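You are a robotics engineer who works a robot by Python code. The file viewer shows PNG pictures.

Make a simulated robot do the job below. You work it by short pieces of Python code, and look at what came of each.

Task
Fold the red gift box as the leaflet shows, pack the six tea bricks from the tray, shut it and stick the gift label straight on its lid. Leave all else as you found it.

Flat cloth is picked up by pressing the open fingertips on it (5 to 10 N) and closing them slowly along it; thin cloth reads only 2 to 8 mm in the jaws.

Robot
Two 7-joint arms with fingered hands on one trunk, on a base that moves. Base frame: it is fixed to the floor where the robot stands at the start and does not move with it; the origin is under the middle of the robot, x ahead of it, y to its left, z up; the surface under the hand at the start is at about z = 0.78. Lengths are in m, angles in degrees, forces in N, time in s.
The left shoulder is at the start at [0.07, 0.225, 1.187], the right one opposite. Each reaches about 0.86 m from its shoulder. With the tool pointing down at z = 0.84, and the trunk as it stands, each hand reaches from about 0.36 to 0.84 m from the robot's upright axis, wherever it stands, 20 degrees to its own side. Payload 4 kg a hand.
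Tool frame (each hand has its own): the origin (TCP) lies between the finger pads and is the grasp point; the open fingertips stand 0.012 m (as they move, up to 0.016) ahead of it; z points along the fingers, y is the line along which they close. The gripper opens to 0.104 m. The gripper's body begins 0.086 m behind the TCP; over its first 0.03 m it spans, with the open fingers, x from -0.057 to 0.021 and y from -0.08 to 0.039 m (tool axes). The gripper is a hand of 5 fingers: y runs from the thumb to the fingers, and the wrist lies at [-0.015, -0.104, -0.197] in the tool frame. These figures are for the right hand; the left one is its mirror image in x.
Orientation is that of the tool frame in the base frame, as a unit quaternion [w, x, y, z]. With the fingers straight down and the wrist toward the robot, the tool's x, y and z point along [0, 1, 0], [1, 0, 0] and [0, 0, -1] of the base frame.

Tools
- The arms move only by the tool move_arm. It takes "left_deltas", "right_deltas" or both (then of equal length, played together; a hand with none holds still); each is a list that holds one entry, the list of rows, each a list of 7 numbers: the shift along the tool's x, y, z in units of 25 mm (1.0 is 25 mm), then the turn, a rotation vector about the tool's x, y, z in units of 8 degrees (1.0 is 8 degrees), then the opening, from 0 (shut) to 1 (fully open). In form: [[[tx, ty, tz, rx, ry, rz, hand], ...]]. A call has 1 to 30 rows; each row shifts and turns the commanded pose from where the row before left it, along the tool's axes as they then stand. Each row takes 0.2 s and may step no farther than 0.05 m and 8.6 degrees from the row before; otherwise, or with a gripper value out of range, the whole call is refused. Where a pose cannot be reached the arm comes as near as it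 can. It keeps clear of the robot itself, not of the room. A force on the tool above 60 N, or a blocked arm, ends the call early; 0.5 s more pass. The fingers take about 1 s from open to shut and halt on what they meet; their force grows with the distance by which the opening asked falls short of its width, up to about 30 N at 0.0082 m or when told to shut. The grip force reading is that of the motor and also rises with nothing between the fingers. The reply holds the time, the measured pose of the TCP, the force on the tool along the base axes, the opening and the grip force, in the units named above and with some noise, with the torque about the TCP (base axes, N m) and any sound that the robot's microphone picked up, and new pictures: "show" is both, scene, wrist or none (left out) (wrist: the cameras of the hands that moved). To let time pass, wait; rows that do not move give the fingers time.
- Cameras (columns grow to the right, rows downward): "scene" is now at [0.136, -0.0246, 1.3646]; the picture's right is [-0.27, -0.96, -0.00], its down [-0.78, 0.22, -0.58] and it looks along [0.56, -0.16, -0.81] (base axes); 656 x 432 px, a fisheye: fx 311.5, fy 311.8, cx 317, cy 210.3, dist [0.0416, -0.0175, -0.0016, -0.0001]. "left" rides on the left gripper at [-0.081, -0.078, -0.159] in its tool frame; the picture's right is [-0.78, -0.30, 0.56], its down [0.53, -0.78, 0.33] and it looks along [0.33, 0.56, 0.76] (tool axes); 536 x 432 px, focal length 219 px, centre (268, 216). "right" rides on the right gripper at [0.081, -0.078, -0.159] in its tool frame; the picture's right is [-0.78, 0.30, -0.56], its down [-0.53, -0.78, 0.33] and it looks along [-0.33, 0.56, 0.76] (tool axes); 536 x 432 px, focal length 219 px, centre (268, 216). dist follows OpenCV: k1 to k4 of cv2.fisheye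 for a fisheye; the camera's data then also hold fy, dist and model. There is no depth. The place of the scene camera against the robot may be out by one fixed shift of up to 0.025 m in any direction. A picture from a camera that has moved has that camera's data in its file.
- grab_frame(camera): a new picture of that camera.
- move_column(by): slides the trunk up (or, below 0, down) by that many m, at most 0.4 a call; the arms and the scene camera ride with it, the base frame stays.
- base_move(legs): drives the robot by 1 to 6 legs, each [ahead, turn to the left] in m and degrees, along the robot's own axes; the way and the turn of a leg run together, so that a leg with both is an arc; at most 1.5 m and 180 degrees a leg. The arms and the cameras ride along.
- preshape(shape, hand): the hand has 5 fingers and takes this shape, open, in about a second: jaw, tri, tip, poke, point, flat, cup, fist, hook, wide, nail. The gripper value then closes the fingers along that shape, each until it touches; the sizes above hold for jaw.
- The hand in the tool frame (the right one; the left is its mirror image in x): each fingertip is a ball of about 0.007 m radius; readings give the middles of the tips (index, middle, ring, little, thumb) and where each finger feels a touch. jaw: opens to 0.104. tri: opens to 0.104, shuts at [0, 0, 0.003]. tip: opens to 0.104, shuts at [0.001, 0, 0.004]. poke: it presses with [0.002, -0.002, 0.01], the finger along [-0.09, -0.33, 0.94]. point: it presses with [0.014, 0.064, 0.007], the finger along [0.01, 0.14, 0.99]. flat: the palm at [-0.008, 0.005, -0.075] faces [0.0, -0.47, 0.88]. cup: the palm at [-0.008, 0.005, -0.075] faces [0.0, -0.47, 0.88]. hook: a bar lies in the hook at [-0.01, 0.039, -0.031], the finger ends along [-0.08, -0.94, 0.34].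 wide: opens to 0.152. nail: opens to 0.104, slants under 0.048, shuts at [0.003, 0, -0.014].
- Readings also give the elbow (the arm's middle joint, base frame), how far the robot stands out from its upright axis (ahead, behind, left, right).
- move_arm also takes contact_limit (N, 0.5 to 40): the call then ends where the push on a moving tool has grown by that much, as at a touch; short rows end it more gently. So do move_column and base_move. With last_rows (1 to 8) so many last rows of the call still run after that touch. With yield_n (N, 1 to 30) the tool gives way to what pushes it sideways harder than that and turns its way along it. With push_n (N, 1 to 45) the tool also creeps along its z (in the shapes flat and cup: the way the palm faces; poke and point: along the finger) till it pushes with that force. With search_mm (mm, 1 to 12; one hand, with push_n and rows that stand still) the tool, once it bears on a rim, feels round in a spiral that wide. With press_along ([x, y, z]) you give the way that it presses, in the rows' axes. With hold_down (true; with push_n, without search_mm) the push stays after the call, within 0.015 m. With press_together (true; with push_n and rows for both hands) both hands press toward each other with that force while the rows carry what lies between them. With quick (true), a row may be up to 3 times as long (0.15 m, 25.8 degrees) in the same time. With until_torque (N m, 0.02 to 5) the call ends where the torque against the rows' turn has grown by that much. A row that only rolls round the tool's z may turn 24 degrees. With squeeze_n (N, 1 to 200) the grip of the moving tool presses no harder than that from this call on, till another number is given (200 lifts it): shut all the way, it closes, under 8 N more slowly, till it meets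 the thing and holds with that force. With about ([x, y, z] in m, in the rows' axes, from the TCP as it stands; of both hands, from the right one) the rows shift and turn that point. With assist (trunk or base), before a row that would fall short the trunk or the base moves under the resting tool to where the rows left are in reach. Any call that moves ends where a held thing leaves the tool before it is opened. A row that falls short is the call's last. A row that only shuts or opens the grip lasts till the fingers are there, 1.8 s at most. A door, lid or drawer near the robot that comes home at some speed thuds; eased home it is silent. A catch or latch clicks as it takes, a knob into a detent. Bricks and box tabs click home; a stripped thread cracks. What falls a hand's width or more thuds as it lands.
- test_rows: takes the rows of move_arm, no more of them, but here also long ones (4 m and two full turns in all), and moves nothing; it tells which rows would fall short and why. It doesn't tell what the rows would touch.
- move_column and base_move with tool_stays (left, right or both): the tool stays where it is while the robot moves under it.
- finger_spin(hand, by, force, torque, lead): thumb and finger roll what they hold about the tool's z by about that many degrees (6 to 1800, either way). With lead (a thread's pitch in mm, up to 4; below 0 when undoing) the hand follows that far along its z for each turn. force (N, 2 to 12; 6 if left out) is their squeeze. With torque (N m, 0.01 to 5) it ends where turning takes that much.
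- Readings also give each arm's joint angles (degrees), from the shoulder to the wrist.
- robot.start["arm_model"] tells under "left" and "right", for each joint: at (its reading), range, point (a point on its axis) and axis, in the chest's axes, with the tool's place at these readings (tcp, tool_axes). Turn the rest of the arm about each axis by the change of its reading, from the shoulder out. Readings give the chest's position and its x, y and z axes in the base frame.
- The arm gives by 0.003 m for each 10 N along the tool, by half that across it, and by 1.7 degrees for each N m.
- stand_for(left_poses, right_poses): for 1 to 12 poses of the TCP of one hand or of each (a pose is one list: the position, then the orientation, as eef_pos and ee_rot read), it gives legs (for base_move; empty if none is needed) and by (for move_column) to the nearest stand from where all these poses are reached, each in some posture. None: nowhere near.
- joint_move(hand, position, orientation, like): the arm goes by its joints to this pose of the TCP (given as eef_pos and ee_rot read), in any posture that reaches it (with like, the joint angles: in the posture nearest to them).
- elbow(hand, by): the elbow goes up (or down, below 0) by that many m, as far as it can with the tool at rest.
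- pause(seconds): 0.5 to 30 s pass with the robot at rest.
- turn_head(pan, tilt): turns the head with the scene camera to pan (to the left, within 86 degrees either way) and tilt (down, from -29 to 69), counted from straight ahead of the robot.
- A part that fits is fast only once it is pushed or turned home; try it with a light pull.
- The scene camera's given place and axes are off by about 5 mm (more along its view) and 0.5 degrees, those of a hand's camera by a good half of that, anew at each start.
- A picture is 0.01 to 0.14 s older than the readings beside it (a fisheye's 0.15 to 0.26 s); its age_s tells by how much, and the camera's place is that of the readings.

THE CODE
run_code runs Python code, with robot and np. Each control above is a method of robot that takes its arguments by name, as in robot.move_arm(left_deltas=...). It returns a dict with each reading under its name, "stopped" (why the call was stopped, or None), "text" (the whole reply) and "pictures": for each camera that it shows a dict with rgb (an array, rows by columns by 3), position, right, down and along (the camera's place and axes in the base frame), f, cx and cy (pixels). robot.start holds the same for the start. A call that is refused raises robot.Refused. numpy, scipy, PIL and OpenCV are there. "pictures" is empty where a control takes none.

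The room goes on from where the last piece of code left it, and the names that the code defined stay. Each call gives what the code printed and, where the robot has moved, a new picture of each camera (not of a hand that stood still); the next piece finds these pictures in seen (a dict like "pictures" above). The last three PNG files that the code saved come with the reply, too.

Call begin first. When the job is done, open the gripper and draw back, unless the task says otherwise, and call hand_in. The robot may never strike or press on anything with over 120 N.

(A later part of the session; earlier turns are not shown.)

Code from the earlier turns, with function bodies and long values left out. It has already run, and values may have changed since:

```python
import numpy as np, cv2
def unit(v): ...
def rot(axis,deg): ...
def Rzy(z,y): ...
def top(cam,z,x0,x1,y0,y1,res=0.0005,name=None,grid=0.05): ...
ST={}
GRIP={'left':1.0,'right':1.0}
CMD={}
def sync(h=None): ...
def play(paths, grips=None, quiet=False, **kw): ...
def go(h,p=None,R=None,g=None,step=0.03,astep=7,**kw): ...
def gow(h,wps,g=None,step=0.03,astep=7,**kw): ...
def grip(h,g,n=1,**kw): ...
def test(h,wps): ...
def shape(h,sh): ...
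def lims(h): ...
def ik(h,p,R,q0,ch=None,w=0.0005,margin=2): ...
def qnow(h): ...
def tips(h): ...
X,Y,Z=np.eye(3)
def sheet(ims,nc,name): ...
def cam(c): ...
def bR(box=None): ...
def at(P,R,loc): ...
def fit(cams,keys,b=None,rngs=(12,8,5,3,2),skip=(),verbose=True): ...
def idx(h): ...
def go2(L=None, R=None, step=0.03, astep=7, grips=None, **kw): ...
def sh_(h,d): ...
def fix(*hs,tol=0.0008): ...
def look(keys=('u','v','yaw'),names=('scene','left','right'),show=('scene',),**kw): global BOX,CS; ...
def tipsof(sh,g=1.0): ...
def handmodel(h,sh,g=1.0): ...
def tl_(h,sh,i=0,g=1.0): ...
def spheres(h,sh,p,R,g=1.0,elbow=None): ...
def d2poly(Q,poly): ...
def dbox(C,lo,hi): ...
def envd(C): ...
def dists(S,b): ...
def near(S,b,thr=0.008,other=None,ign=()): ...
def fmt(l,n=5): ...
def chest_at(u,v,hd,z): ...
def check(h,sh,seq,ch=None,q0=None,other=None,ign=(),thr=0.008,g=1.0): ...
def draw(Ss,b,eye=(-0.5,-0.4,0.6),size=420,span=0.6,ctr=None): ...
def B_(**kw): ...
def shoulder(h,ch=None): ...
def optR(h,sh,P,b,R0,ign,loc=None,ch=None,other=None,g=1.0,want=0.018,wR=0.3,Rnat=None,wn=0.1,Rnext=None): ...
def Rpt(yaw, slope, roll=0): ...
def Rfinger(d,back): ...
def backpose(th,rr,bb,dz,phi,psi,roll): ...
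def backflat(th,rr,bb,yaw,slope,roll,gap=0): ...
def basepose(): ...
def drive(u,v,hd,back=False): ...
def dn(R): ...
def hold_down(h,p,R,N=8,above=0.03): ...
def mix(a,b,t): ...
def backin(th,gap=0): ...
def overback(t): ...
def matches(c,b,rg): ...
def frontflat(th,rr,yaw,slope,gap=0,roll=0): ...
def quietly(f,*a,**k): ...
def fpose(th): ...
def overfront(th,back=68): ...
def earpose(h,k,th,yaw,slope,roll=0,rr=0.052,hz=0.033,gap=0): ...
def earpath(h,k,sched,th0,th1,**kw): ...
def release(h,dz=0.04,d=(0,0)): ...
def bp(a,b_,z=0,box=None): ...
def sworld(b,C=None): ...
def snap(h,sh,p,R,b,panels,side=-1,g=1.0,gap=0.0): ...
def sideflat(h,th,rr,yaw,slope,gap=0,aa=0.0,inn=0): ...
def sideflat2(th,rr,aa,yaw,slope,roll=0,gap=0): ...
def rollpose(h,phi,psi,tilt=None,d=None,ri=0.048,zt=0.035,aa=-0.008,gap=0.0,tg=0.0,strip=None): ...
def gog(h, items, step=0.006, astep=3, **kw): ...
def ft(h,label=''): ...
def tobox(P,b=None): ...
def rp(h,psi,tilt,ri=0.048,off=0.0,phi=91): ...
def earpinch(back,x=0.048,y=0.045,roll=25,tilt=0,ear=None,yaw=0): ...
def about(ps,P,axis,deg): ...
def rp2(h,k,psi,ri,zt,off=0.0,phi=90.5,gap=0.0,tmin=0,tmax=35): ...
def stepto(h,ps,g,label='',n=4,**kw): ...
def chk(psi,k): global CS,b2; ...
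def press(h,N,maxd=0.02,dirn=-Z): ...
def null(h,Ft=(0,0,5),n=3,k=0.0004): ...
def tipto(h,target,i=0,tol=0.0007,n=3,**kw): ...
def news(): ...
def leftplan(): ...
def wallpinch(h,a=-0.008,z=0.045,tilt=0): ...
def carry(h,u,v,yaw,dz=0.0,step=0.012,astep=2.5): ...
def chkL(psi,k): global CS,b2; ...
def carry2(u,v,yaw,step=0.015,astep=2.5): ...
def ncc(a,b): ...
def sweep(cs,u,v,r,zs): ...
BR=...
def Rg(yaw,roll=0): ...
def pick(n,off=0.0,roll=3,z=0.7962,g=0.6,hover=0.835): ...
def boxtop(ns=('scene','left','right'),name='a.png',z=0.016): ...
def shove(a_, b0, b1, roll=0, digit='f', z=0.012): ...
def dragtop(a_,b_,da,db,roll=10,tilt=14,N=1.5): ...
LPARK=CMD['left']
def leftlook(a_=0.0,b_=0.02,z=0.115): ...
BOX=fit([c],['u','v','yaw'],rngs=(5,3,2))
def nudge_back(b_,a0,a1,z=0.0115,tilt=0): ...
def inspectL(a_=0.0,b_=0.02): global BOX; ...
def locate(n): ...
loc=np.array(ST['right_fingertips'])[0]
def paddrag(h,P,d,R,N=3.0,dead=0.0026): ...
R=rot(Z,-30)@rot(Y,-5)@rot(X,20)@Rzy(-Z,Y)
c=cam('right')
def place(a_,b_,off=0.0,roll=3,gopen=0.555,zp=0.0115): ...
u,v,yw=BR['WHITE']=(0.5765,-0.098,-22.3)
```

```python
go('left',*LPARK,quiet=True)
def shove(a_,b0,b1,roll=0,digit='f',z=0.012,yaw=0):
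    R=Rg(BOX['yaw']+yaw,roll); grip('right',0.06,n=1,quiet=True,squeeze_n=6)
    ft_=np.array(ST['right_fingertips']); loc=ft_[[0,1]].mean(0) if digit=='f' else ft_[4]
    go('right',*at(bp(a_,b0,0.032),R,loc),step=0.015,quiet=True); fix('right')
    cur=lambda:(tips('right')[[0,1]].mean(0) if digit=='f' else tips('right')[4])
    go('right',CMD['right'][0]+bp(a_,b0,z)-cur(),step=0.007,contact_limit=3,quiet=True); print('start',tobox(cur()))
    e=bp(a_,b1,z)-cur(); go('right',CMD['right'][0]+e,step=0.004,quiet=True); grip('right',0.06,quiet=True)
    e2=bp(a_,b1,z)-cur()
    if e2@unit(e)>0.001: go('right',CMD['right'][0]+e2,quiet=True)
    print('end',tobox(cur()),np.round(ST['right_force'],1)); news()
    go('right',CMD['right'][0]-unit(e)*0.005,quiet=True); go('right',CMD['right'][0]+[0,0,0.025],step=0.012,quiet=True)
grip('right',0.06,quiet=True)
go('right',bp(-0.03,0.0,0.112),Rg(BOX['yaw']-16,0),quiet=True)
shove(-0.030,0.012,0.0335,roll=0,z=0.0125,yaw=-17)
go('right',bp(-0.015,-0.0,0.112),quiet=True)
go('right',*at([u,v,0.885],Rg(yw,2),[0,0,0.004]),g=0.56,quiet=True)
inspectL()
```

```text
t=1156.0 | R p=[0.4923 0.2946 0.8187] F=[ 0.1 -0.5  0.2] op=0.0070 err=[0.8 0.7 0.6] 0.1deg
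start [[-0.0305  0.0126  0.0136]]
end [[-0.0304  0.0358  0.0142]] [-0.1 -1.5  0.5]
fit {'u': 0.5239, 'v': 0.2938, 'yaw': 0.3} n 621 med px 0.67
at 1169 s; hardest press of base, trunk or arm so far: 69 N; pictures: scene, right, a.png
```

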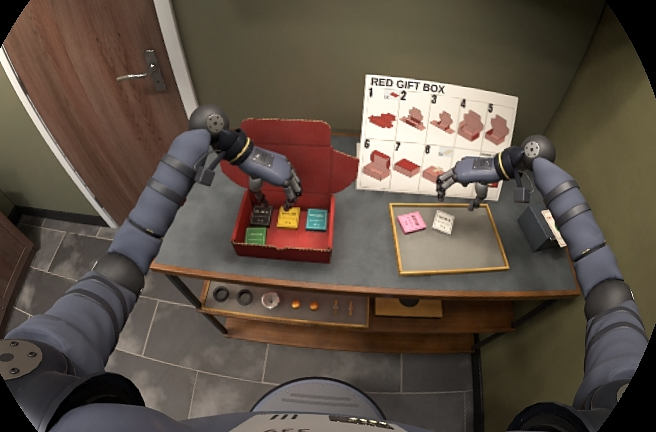

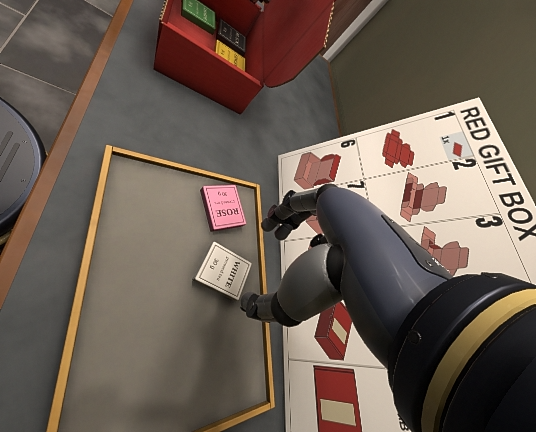

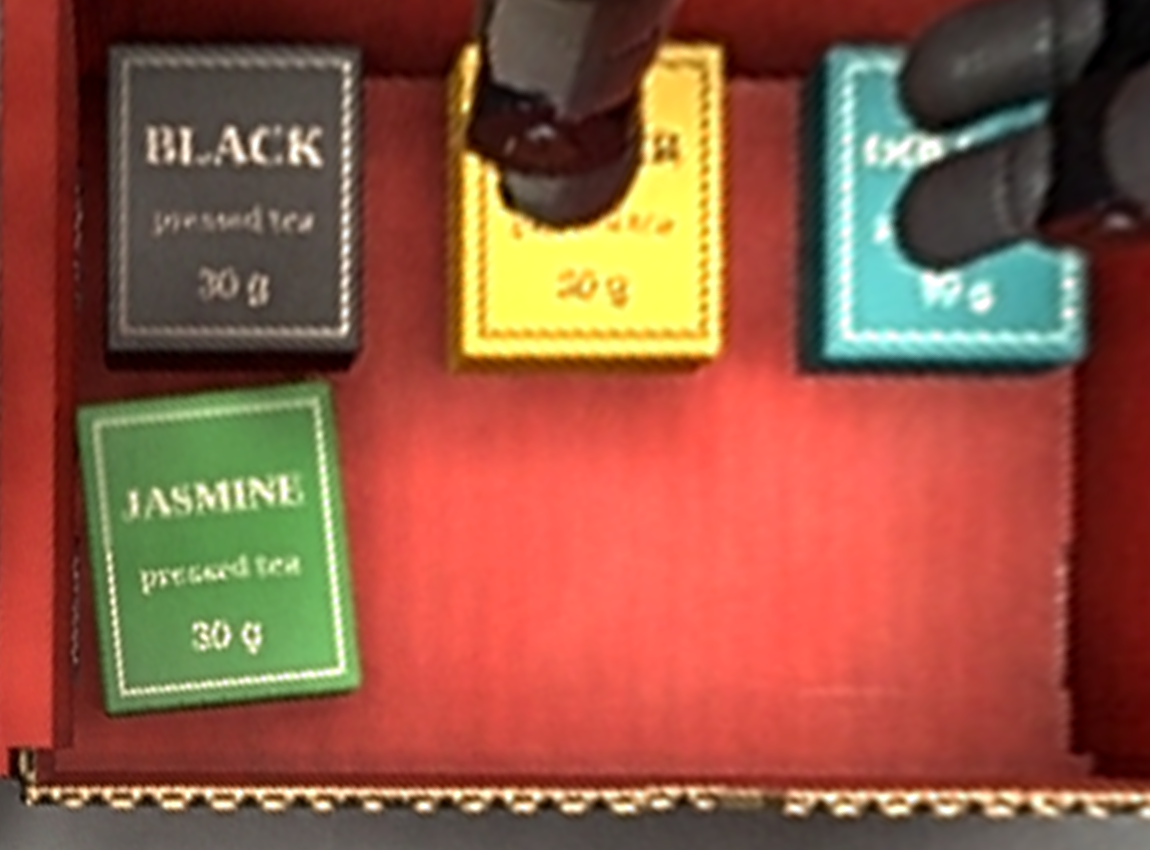

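```python
go('left',*LPARK,quiet=True)
pick('WHITE',roll=2,z=0.798,g=0.58)
place(-0.024,-0.037,roll=2,gopen=0.54)
go('right',CMD['right'][0]+[0,0,0.028],step=0.008,quiet=True); sync('right')
look(keys=('u','v','yaw'),show=(),rngs=(5,3,2)); boxtop(('right',),z=0.018,name='b.png')
```

```text
t=1173.2 | R p=[ 0.5768 -0.0975  0.839 ] F=[-0.4  0.1 -0.1] op=0.0600 err=[0.4 0.5 0. ] 0.4deg
tips [ 0.5826 -0.0595  0.7961  0.5982 -0.0661  0.7974  0.5616 -0.1321  0.7973]
t=1176.3 | R p=[ 0.5761 -0.097   0.8007] F=[ 0.1 -0.4 -0.7] op=0.0460 err=[0.5 2.1 1.6] 0.3deg
   > right_touch: [[0.0092, 0.0242, 0.0042], [-0.0081, 0.024, 0.0038], -, -, [0.0007, -0.0261, 0.0025]]
grip force 5.9
t=1177.6 | R p=[ 0.5765 -0.0972  0.8306] F=[0.4 0.5 0.1] op=0.0451 err=[0.8 2.  1.5] 0.3deg
   > right_touch: [[0.008, 0.0235, 0.0043], [-0.0084, 0.0237, 0.0047], -, -, [0.0004, -0.026, 0.0027]]
t=1183.1 | R p=[0.5    0.2579 0.8134] F=[ 0.1 -0.3 -0.8] op=0.0451 err=[ 0.   1.2 -0.6] 0.3deg
   > right_touch: [[0.0079, 0.0232, 0.0037], [-0.0101, 0.0246, 0.0042], -, -, [0.0007, -0.0261, 0.0032]]
 z 0.0238 [ 0.8 -0.1 -1. ]
 z 0.0176 [ 0.3  0.6 -0.9]
 z 0.0134 [-0.9  0.1  0.2]
[[-0.0253 -0.0359  0.0134]]
open 0.0566 [0.  0.7 0.3]
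fit {'u': 0.524, 'v': 0.2934, 'yaw': -0.1} n 861 med px 0.72
at 1189 s; hardest press of base, trunk or arm so far: 69 N; pictures: scene, right, left, b.png
```

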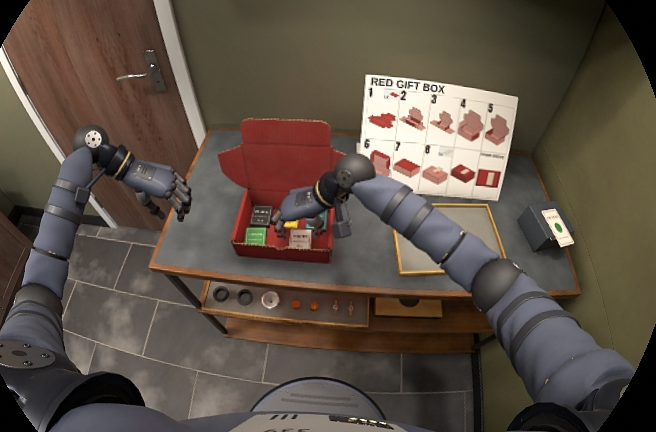

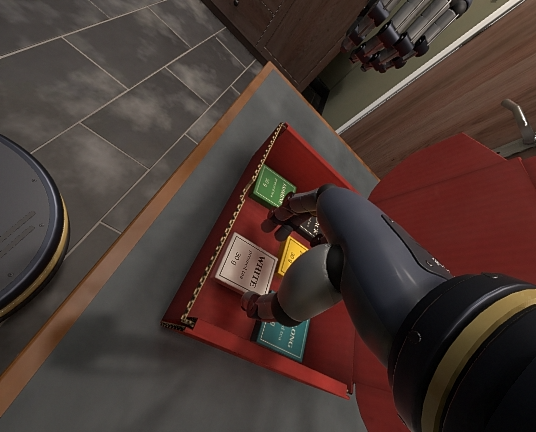

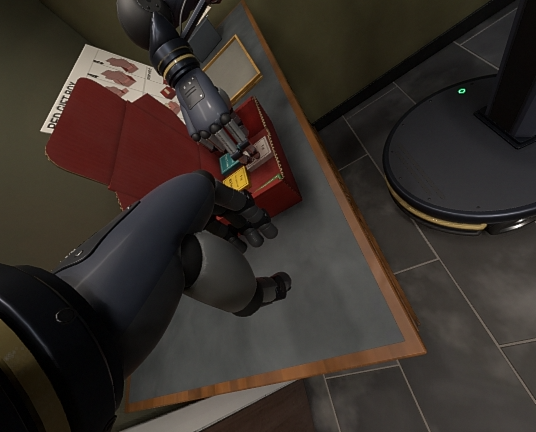

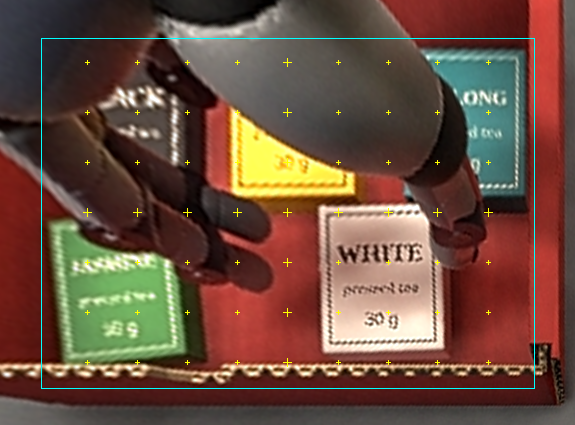

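```python
print(tobox(tips('right')),GRIP)
shove(-0.026,0.005,-0.034,digit='t',z=0.0135)
go('right',CMD['right'][0]+[0,0,0.05],quiet=True)
CS={n:cam(n) for n in('scene','right')}
boxtop(('scene','right'))
```

```text
[[-0.0332 -0.001   0.0409]
 [-0.0158 -0.0004  0.0417]
 [-0.0016 -0.0427  0.1013]
 [ 0.0099 -0.0443  0.1074]
 [-0.0249 -0.0716  0.0415]] {'left': 0.3, 'right': 0.54}
t=1192.3 | R p=[0.4993 0.3103 0.8185] F=[0.4 1.  0.1] op=0.0067 err=[ 0.7 -0.2  1.3] 0.3deg
start [[-0.0276  0.006   0.0144]]
end [[-0.0267 -0.0336  0.0152]] [ 0.1  0.1 -1. ]
at 1199 s; hardest press of base, trunk or arm so far: 69 N; pictures: scene, right, a.png
```

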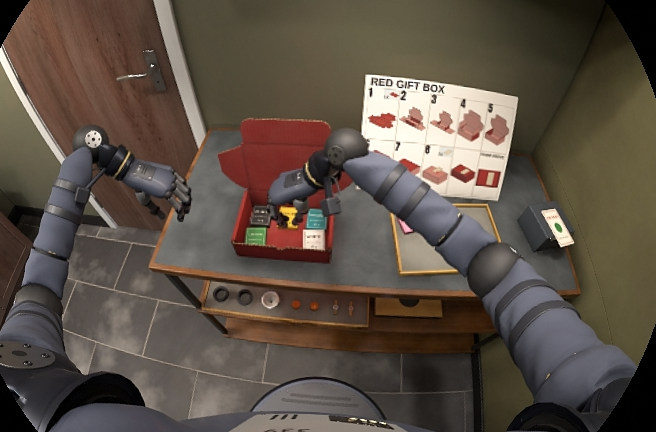

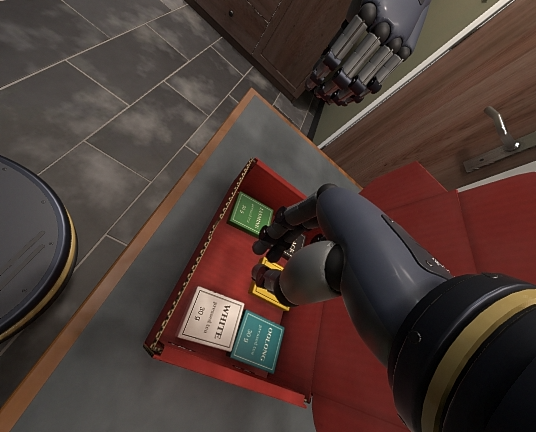

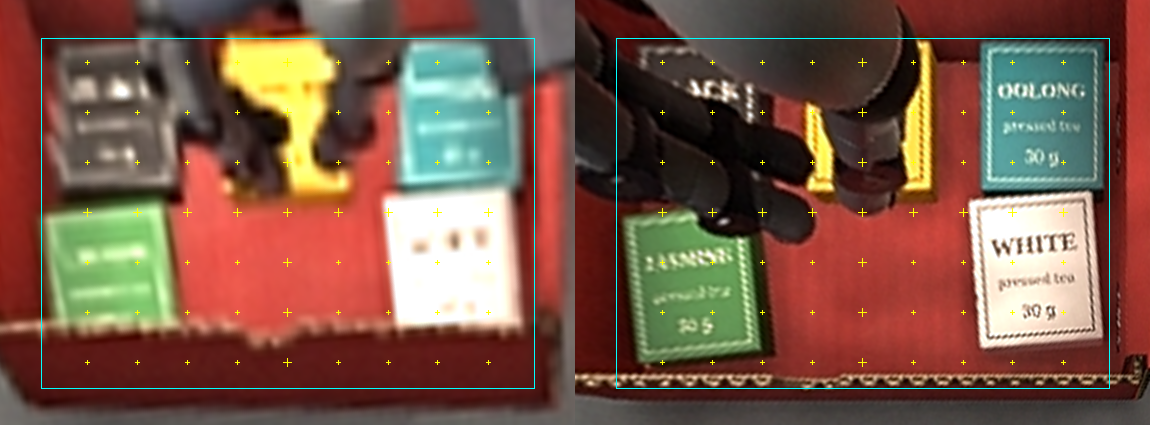

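```python
gow('right',[(np.array([CMD['right'][0][0],CMD['right'][0][1],0.895]),None),(np.array([0.55,0.03,0.895]),Rg(-20,3))],g=0.6,quiet=True)
grip('right',0.6,quiet=True)
CS={n:cam(n) for n in('scene','right')}
ims=[top(CS[n],0.803,0.50,0.66,-0.09,0.07,res=0.0003,grid=0.02) for n in CS]
sheet(ims,2,'a.png')
print(qnow('right'),lims('right'))
for yw in(-40,-55,-71):
    test('right',[at([0.571,-0.013,0.835],Rg(yw,3),[0,0,0.004]),at([0.571,-0.013,0.798],Rg(yw,3),[0,0,0.004])])
```

```text
[  44.8   37.5  -45.    91.7 -106.1   69.9  144.1] (array([ -66.,  -23., -147.,    2., -164., -115., -172.]), array([170., 147., 147., 144., 164., 115., 172.]))
every row is in reach
right fingertips at the last pose, as now bent (base frame): [[0.573, -0.125, 0.798], [0.585, -0.14, 0.799], [0.555, -0.177, 0.86], [0.561, -0.187, 0.866], [0.515, -0.178, 0.8]]
every row is in reach
right fingertips at the last pose, as now bent (base frame): [[0.58, -0.133, 0.798], [0.587, -0.15, 0.799], [0.549, -0.177, 0.86], [0.552, -0.189, 0.866], [0.51, -0.168, 0.8]]
every row is in reach
right fingertips at the last pose, as now bent (base frame): [[0.585, -0.143, 0.798], [0.587, -0.161, 0.799], [0.542, -0.177, 0.86], [0.542, -0.189, 0.867], [0.508, -0.158, 0.8]]
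at 1202 s; hardest press of base, trunk or arm so far: 69 N; pictures: scene, right, a.png
```

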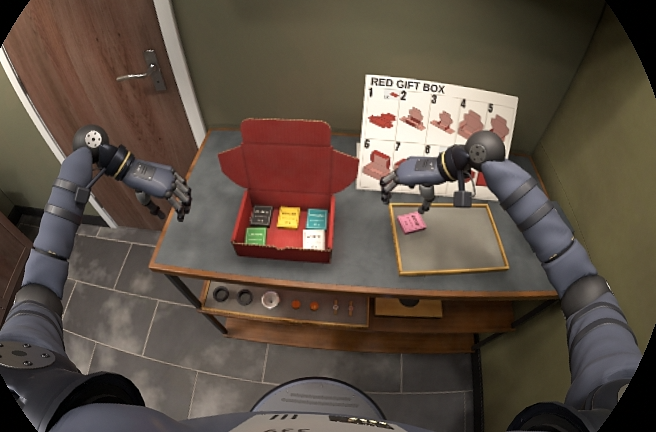

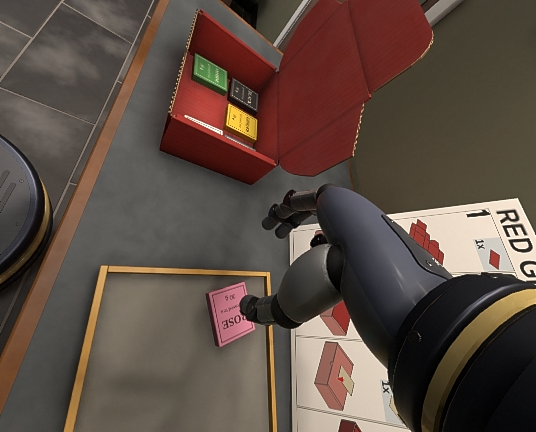

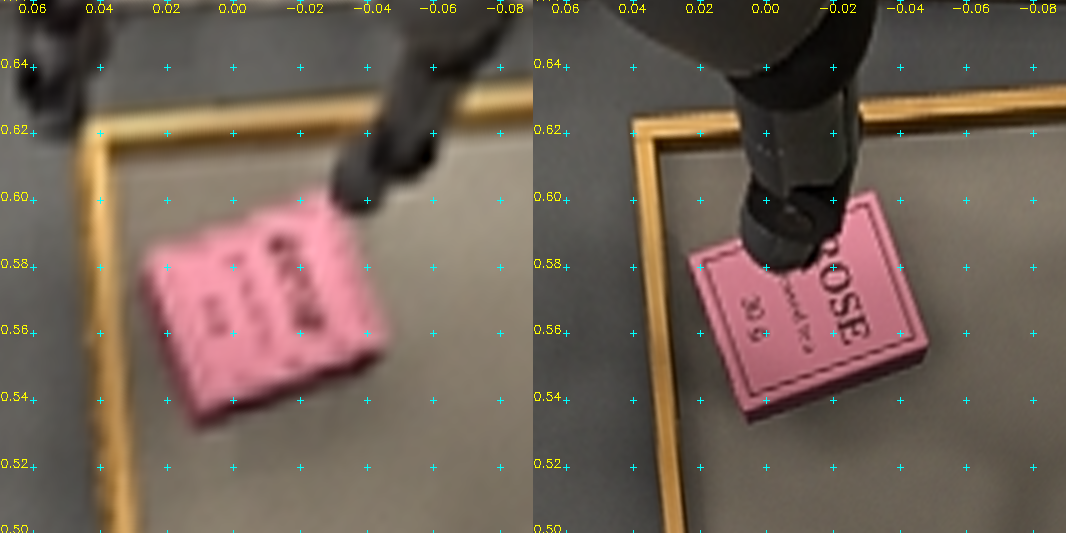

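```python
BR['ROSE']=(0.570,-0.0127,-70.9)
go('right',*at([0.565,-0.013,0.87],Rg(-70.9,3),[0,0,0.004]),g=0.58); print(qnow('right'),ST['right_elbow'])
pick('ROSE',z=0.798,g=0.58)
print(ST['right_opening'],ST['right_force'],qnow('right'))
```

```text
t=1203.9 | R p=[ 0.5629 -0.0135  0.8737] F=[-0.8  0.3  0.8] op=0.0601 err=[-2.  -0.7 -0.3] 0.4deg
[  21.1   11.    -8.7  102.5 -163.    84.3  173.1] [ 0.197  -0.1049  0.9287]
tips [ 0.6024  0.0064  0.7988  0.609  -0.0101  0.7995  0.5337 -0.0269  0.7998]
t=1207.7 | R p=[ 0.5708 -0.014   0.8033] F=[ 0.  -0.1 -0.3] op=0.0451 err=[-0.8 -0.1  1.4] 0.4deg
   > right_touch: [[0.0091, 0.0239, 0.004], [-0.0091, 0.0251, 0.004], -, -, [0.0009, -0.0265, 0.0034]]
grip force 6.1
t=1208.9 | R p=[ 0.5705 -0.0145  0.8324] F=[ 0.8 -0.1  0. ] op=0.0451 err=[-1.1 -0.6  0.5] 0.3deg
   > right_touch: [[0.009, 0.0237, 0.0041], [-0.009, 0.0246, 0.0036], -, -, [-0.0005, -0.0268, 0.0032]]
0.0451 [ 0.7528 -0.1152  0.    ] [  19.1   10.1   -8.8   97.2 -164.    77.3  171. ]
at 1209 s; hardest press of base, trunk or arm so far: 69 N; pictures: scene, right
```

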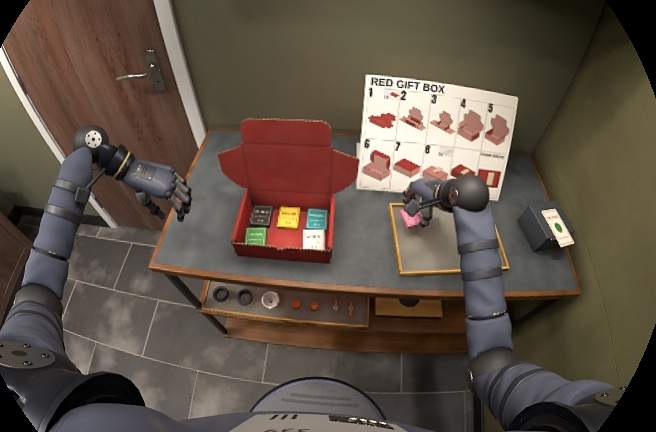

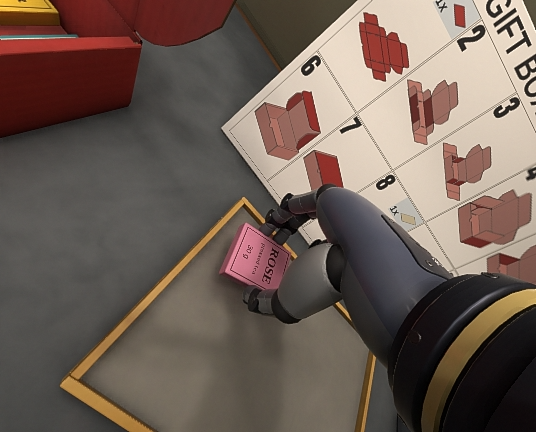

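```python
p=CMD['right'][0]
R=Rg(BOX['yaw'],3)
gow('right',[(np.array([p[0]-0.02,p[1],0.885]),None),(np.array([0.51,0.05,0.89]),R),at(bp(-0.026,-0.001,0.108),R,[0,0,0.004])],step=0.025,astep=6,quiet=True); news()
gow('right',[at(bp(-0.026,-0.001,0.04),R,[0,0,0.004])],step=0.015,quiet=True); fix('right'); news()
grip('right',GRIP['right'],quiet=True)
CS={n:cam(n) for n in('scene','right')}
print(tobox(tips('right')))
boxtop(('scene','right'),'a.png',0.018); boxtop(('scene','right'),'b.png',0.045)
```

```text
t=1216.4 | R p=[0.4973 0.2919 0.8275] F=[ 0.4 -0.2 -0.9] op=0.0438 err=[-0.5 -0.5  1. ] 0.3deg
   > right_touch: [[0.0089, 0.0241, 0.0036], [-0.0093, 0.0248, 0.0055], -, -, [0.0, -0.0247, 0.0025]]
[[-0.0358  0.0279  0.0408]
 [-0.0172  0.0281  0.0407]
 [-0.0051 -0.0057  0.1128]
 [ 0.0076 -0.005   0.1166]
 [-0.026  -0.033   0.0424]]
at 1217 s; hardest press of base, trunk or arm so far: 69 N; pictures: scene, right, a.png, b.png
```

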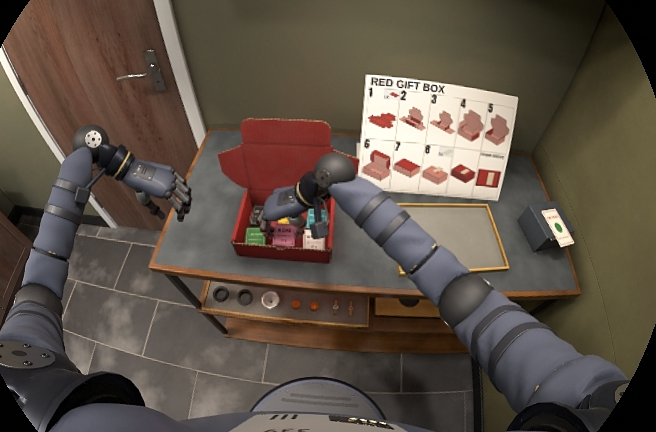

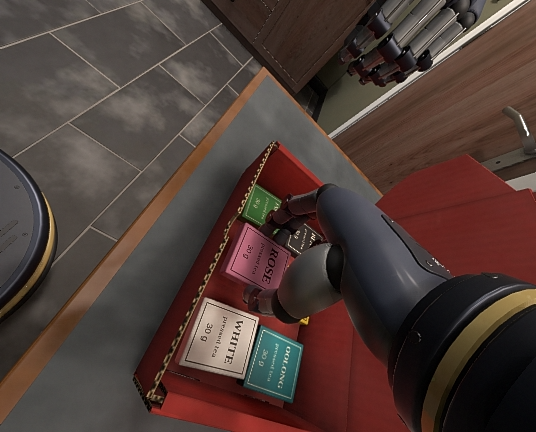

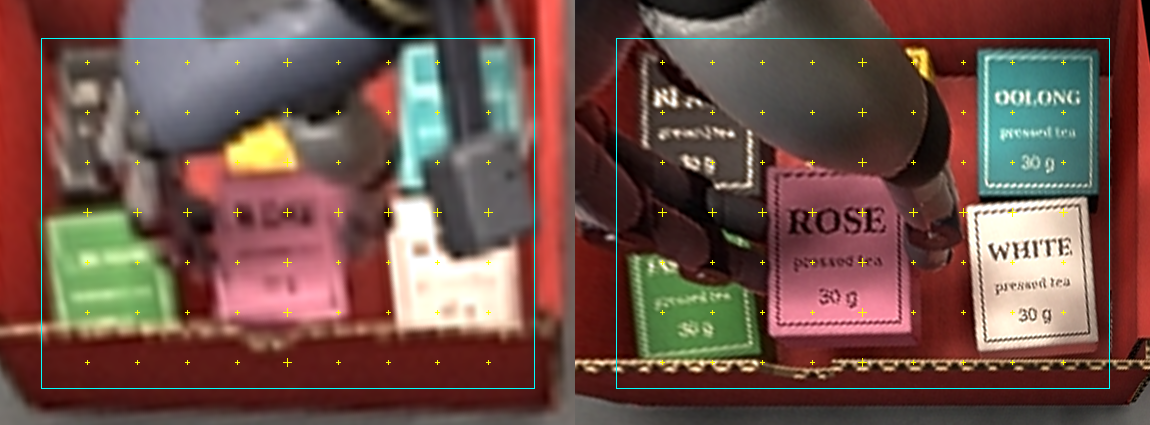

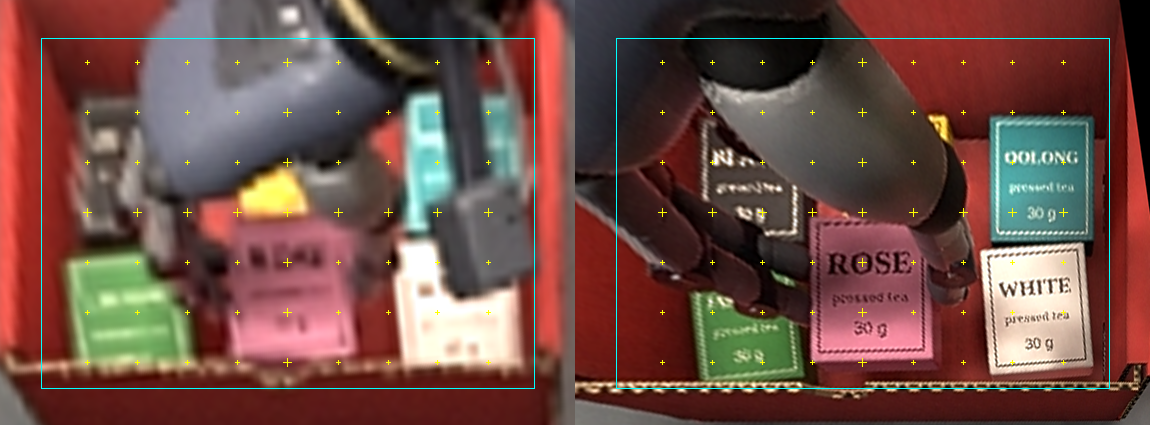

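```python
R=CMD['right'][1]
mid=lambda:(tips('right')[0]+tips('right')[1])/4+tips('right')[4]/2
tg=bp(-0.0225,-0.001,0.0115)
e=tg-mid(); go('right',CMD['right'][0]+e*[1,1,0]+[0,0,-0.012],step=0.006,quiet=True)
for i in range(6):
    e=tg-mid()
    if -e[2]<0.0012: break
    p,R=CMD['right']; play({'right':[(p+[0,0,max(e[2],-0.006)],R)]*3},quiet=True); print(' z %.4f'%tobox(mid())[0,2],np.round(ST['right_force'],1))
    if ST['right_force'][2]>3: break
print(tobox(tips('right'))[[0,1,4]]); print(ST['right_touch'])
CS={n:cam(n) for n in('scene','right')}
boxtop(('scene','right'),'a.png',0.018)
```

```text
z 0.0241 [0.  0.3 0.4]
 z 0.0192 [ 0.1 -0.1 -1.5]
 z 0.0141 [ 0.  -1.2  2.5]
[[-0.0312  0.0293  0.0134]
 [-0.0125  0.029   0.0141]
 [-0.0214 -0.0311  0.0144]]
[[0.0091, 0.0241, 0.0045], [-0.0094, 0.0247, 0.0044], None, None, [-0.0012, -0.0257, 0.0027]]
at 1220 s; hardest press of base, trunk or arm so far: 69 N; pictures: scene, right, a.png
```

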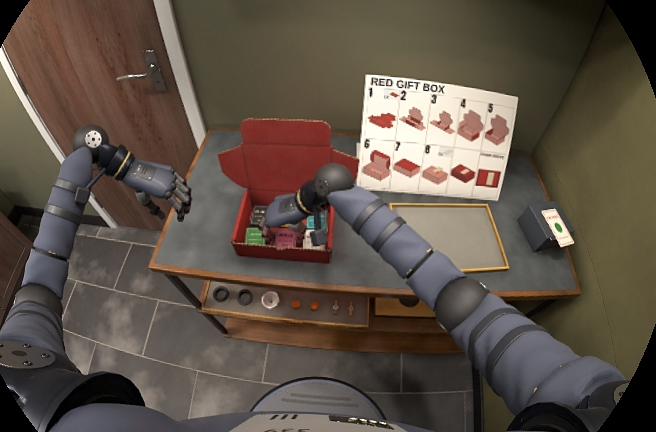

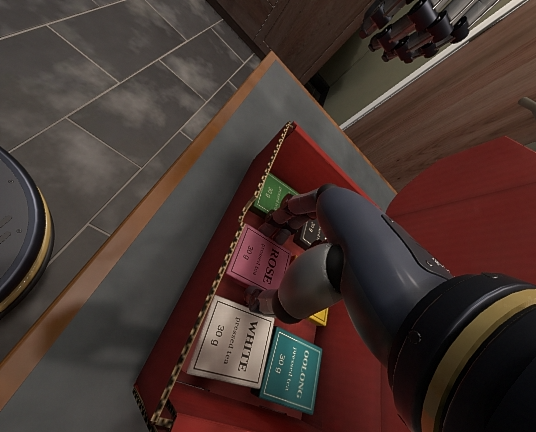

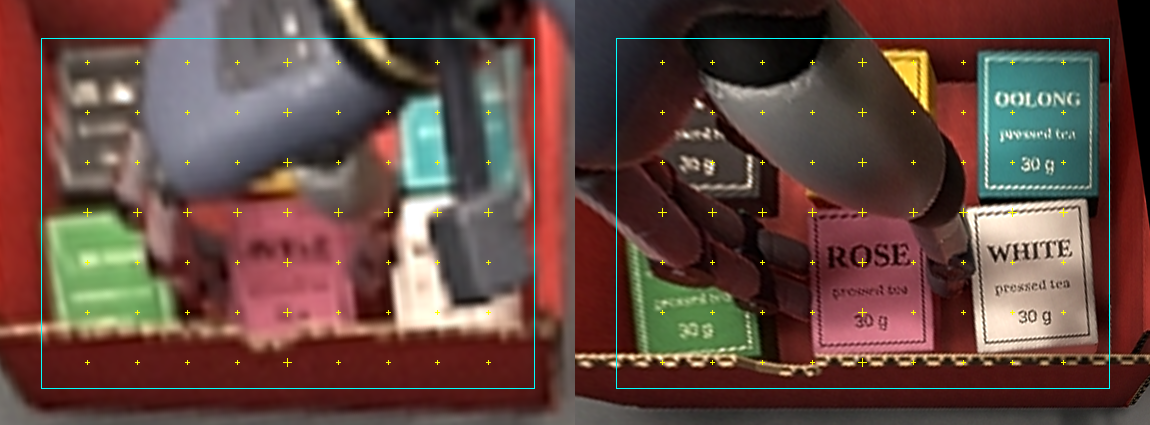

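```python
p,R=CMD['right']; play({'right':[(p+[0,0,-0.0005],R)]*3},quiet=True); print(np.round(ST['right_force'],1))
grip('right',0.52,n=2,quiet=True); print('open',ST['right_opening'],np.round(ST['right_force'],1),ST.get('right_touch')); news()
go('right',CMD['right'][0]+[0,0,0.025],step=0.006,quiet=True); news()
p=CMD['right'][0]
gow('right',[np.array([p[0],p[1],0.89]),np.array([0.50,0.08,0.90])],quiet=True)
inspectL(); print(BOX)
```

```text
[0.7 0.3 2.8]
open 0.0541 [ 0.4 -0.7  0.5] [[0.0097, 0.0235, 0.0038], [-0.0086, 0.0249, 0.0036], None, None, [-0.0011, -0.026, 0.0026]]
fit {'u': 0.5243, 'v': 0.2933, 'yaw': 0.2} n 603 med px 0.65
{'u': 0.5242842894941903, 'v': 0.29333227542601314, 'yaw': 0.15384570305333276, 'front': 86.98274830678739, 'back': 87.53951602832328, 'lid': -2.6587500791192062, 'flap': 0, 'wingL': 5.2094798378600915, 'wingR': -0.4987269890567226, 'earFL': 90, 'earFR': 90, 'earBL': 90, 'earBR': 90, 'sideL': 89, 'sideR': 89, 'innL': 181, 'innR': 181, 'z': 0.781, 'stripR': 88, 'stripL': 88}
at 1229 s; hardest press of base, trunk or arm so far: 69 N; pictures: scene, right, left, a.png
```

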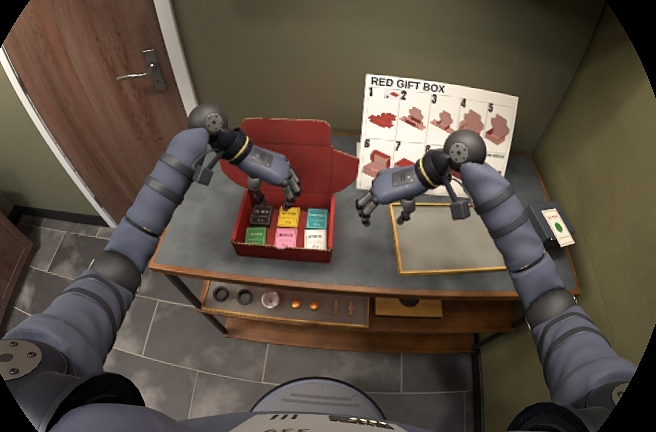

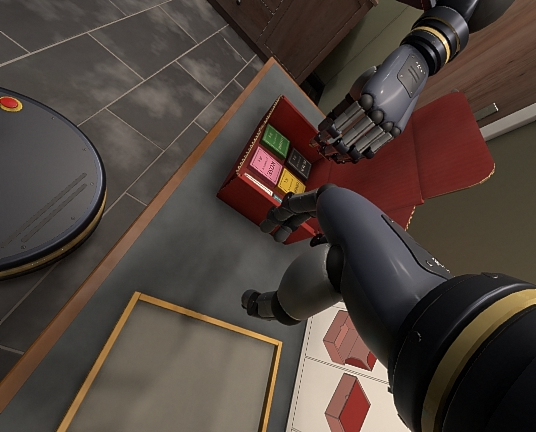

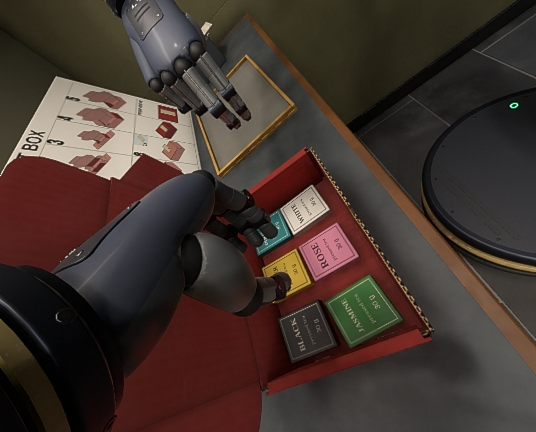

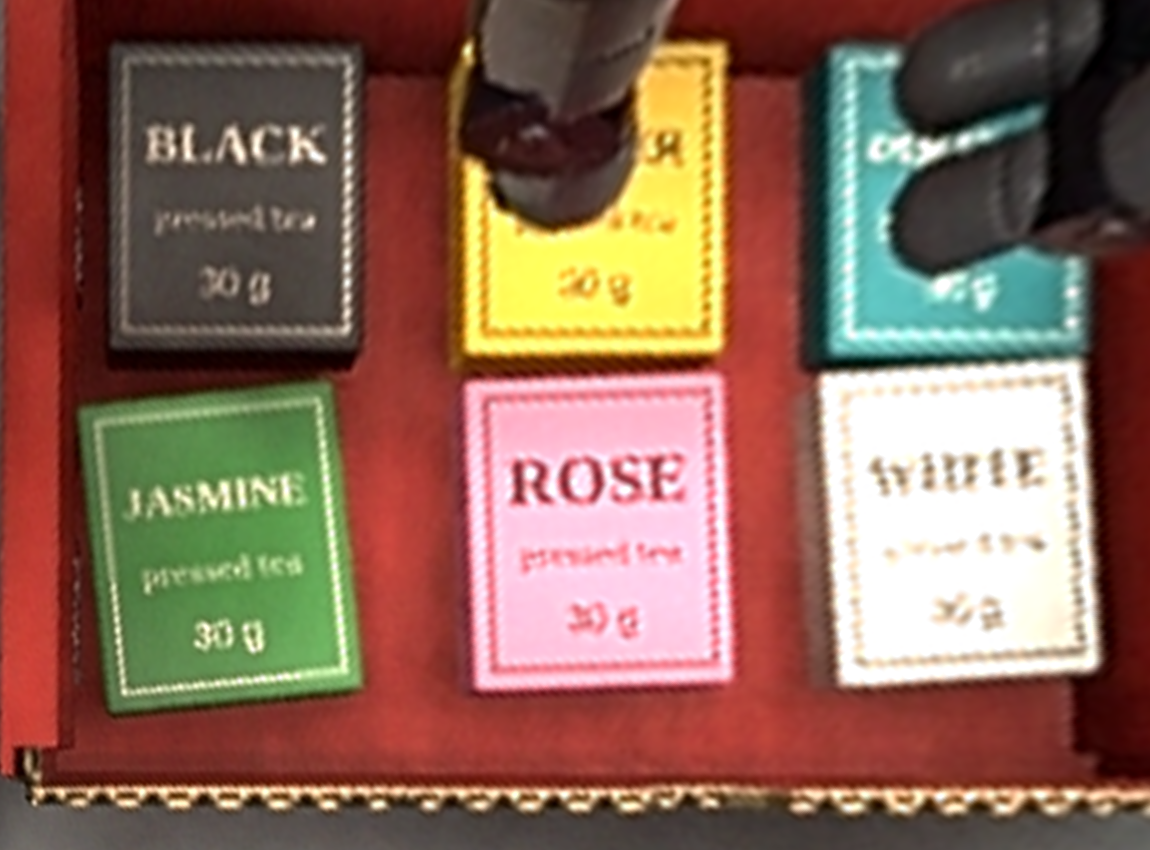

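```python
go('left',*LPARK,quiet=True) if isinstance(LPARK,tuple) else go('left',LPARK,quiet=True)
shape('right','point'); print(ST['right_fingertips'][0])
loc=np.array(ST['right_fingertips'])[0]
for nm,(a_,b_),yw,tx in (('J',(-0.019,0.072),-30,20),('J2',(-0.019,0.055),-30,20),('B',(0.039,0.068),-30,20),('B2',(0.039,0.055),-30,20),('O',(0.039,-0.068),-30,20),('O',(0.039,-0.068),-45,10),('O',(0.039,-0.068),-60,10),('W',(-0.022,-0.068),-30,20),('W',(-0.022,-0.068),-30,10)):
    R=bR()@rot(Z,yw)@rot(Y,-5)@rot(X,tx)@Rzy(-Z,Y); ps=at(bp(a_,b_,0.025),R,loc)
    q,e,a=ik('right',*ps,qnow('right'))
    print(nm,yw,tx,'ik',round(e),fmt(near(spheres('right','point',*ps),BOX,0.015,ign=(('table',''),('base',''))),4))
```

```text
t=1232.7 | R p=[0.4998 0.0801 0.9011] F=[-0.6 -0.2 -0.6] op=0.0000 err=[-0.2  0.1  1.1] 0.3deg
[0.0141, 0.0658, -0.0008]
J -30 20 ik 0 front/thumb1:-10 front/thumb2:-1 front/thumb3:12 front/palm:15
J2 -30 20 ik 0 front/thumb1:-10 front/thumb2:-1 front/thumb3:12 front/palm:15
B -30 20 ik 0 back/little1:10 back/little2:10 lid/little1:11 lid/little2:12
B2 -30 20 ik 0 back/little1:10 back/little2:10 lid/little1:11 lid/little2:12
O -30 20 ik 0 innR/thumb3:-8 sideR/thumb3:-7 earBR/thumb3:-7 innR/index1:-5
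O -45 10 ik 0 innR/thumb3:-9 sideR/thumb2:-8 sideR/thumb3:-8 earFR/thumb2:-7
O -60 10 ik 9 sideR/thumb2:-9 earFR/thumb2:-9 innR/thumb2:-9 sideR/middle1:-9
W -30 20 ik 0 innR/thumb3:-8 sideR/thumb3:-7 earFR/thumb3:-7 innR/index1:-5
W -30 10 ik 0 earFR/thumb3:-8 sideR/thumb3:-7 innR/thumb3:-6 sideR/thumb2:-1
at 1233 s; hardest press of base, trunk or arm so far: 69 N; pictures: scene, right, left
```

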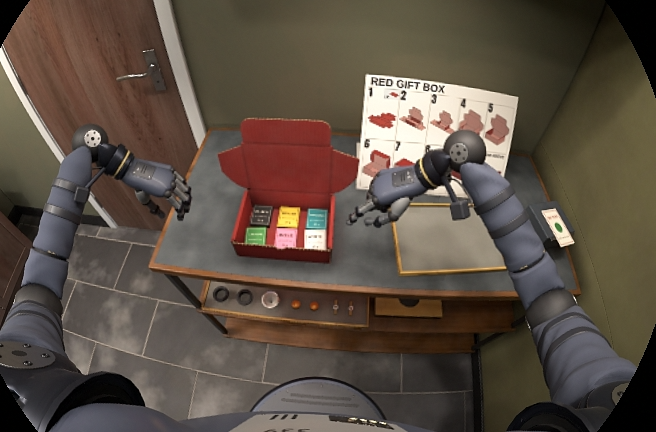

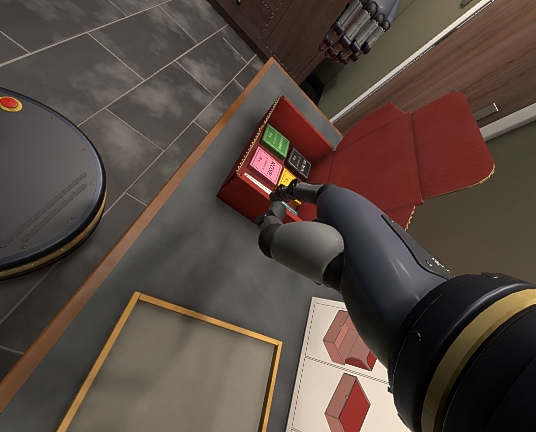

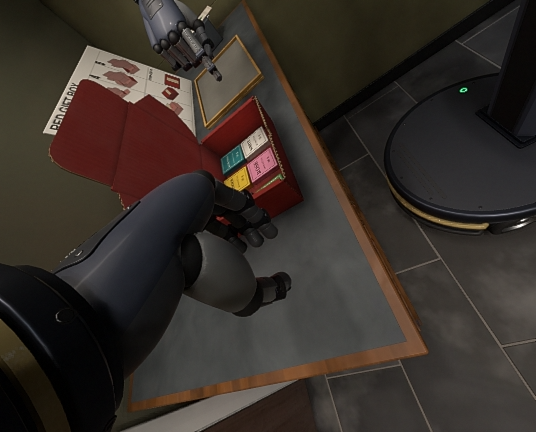

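```python
def Rdrag(h,yw,ty,tx):
    s=1 if h=='right' else -1
    return bR()@rot(Z,s*yw)@rot(Y,ty)@rot(X,s*tx)@Rzy(-Z,s*Y)
for nm,h,(a_,b_),db in (('J','right',(-0.019,0.072),-0.015),('B','right',(0.039,0.068),-0.012),('O','left',(0.039,-0.068),0.012),('W','left',(-0.022,-0.068),0.012)):
    res=[]
    l=loc*([1,1,1] if h=='right' else [-1,1,1])
    for yw in(0,-10,-20,-30):
        for ty in(-5,0,5):
            for tx in(15,20):
                R=Rdrag(h,yw,ty,tx); m=[]
                for d in(0,db):
                    n_=near(spheres(h,'point',*at(bp(a_,b_+d,0.025),R,l)),BOX,0.03,ign=(('table',''),('base',''))); m.append(n_[0])
                res.append((min(m),yw,ty,tx))
    res.sort(reverse=True); print(nm,[(round(r[0][0]*1000),r[0][1],r[0][2])+r[1:] for r in res[:4]])
```

```text
Traceback (most recent call last):
  File "code167", line 12, in <module>
    n_=near(spheres(h,'point',*at(bp(a_,b_+d,0.025),R,l)),BOX,0.03,ign=(('table',''),('base',''))); m.append(n_[0])
                                                                                                             ~~^^^
IndexError: list index out of range
at 1233 s; hardest press of base, trunk or arm so far: 69 N; pictures: none, as the robot has not moved
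```

```python
for nm,h,(a_,b_),db in (('J','right',(-0.019,0.072),-0.015),('B','right',(0.039,0.068),-0.012),('O','left',(0.039,-0.068),0.012),('W','left',(-0.022,-0.068),0.012)):
    res=[]
    l=loc*([1,1,1] if h=='right' else [-1,1,1])
    for yw in(0,-10,-20,-30):
        for ty in(-5,0,5):
            for tx in(20,):
                R=Rdrag(h,yw,ty,tx); m=[]
                for d in(0,db):
                    n_=near(spheres(h,'point',*at(bp(a_,b_+d,0.025),R,l)),BOX,0.03,ign=(('table',''),('base','index')))+[(0.03,'','')]; m.append(n_[0])
                res.append((min(m),yw,ty,tx))
    res.sort(reverse=True); print(nm,[(round(r[0][0]*1000),r[0][1],r[0][2])+r[1:] for r in res[:5]])
```

```text
J [(16, 'stripR', 'wrist', -10, -5, 20), (16, 'stripR', 'wrist', 0, -5, 20), (14, 'stripR', 'wrist', -10, 0, 20), (14, 'stripR', 'wrist', 0, 0, 20), (11, 'stripR', 'wrist', -10, 5, 20)]
B [(10, 'back', 'little1', -30, -5, 20), (7, 'back', 'little1', -30, 0, 20), (5, 'back', 'little1', -30, 5, 20), (-3, 'back', 'little1', -20, -5, 20), (-6, 'back', 'little1', -20, 0, 20)]
O [(10, 'back', 'little1', -30, -5, 20), (7, 'back', 'little1', -30, 0, 20), (5, 'back', 'little1', -30, 5, 20), (-3, 'back', 'little1', -20, -5, 20), (-6, 'back', 'little1', -20, 0, 20)]
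W [(16, 'stripL', 'wrist', -10, -5, 20), (16, 'stripL', 'wrist', 0, -5, 20), (14, 'stripL', 'wrist', -10, 0, 20), (14, 'stripL', 'wrist', 0, 0, 20), (11, 'sideL', 'wrist', -10, 5, 20)]
at 1233 s; hardest press of base, trunk or arm so far: 69 N; pictures: none, as the robot has not moved
```

```python
R=Rdrag('right',-8,-5,20)
gow('right',[at(bp(-0.02,-0.16,0.13),R,loc),at(bp(-0.02,0.07,0.13),R,loc)],quiet=True)
paddrag('right',bp(-0.020,0.071,0.025),bR()@np.array([0.001,-0.013,0]),R)
R2=Rdrag('right',-30,-5,20)
go('right',*at(bp(-0.0,0.068,0.09),R,loc),quiet=True); go('right',*at(bp(0.036,0.068,0.09),R2,loc),quiet=True)
paddrag('right',bp(0.037,0.068,0.025),bR()@np.array([0,-0.011,0]),R2)
go('right',*at(bp(0.02,0.05,0.13),R2,loc),quiet=True); go('right',*at(bp(-0.03,-0.17,0.13),R2,loc),quiet=True)
inspectL()
```

```text
t=1237.7 | R p=[0.5106 0.3007 0.8004] F=[-0.3 -0.5  0.2] op=0.0000 err=[-0.4 -2.6 -0.4] 0.3deg
right press [-0.1 -0.1  1.3] [0.5115 0.3006 0.7804] moved 0.0056 
dragged [-0.0008 -0.0175 -0.0018] [0.4 0.9 3.7]
t=1252.5 | R p=[0.5452 0.3025 0.8004] F=[0.1 0.2 0.5] op=0.0000 err=[0.5 0.4 0.1] 0.4deg
right press [ 0.4 -0.5  2.2] [0.5431 0.3029 0.781 ] moved 0.0052 
dragged [ 0.002  -0.0133 -0.0007] [-0.1 -0.7  2.9]
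fit {'u': 0.5238, 'v': 0.2946, 'yaw': 0.4} n 611 med px 0.63
at 1269 s; hardest press of base, trunk or arm so far: 69 N; pictures: scene, right, left, a.png
```

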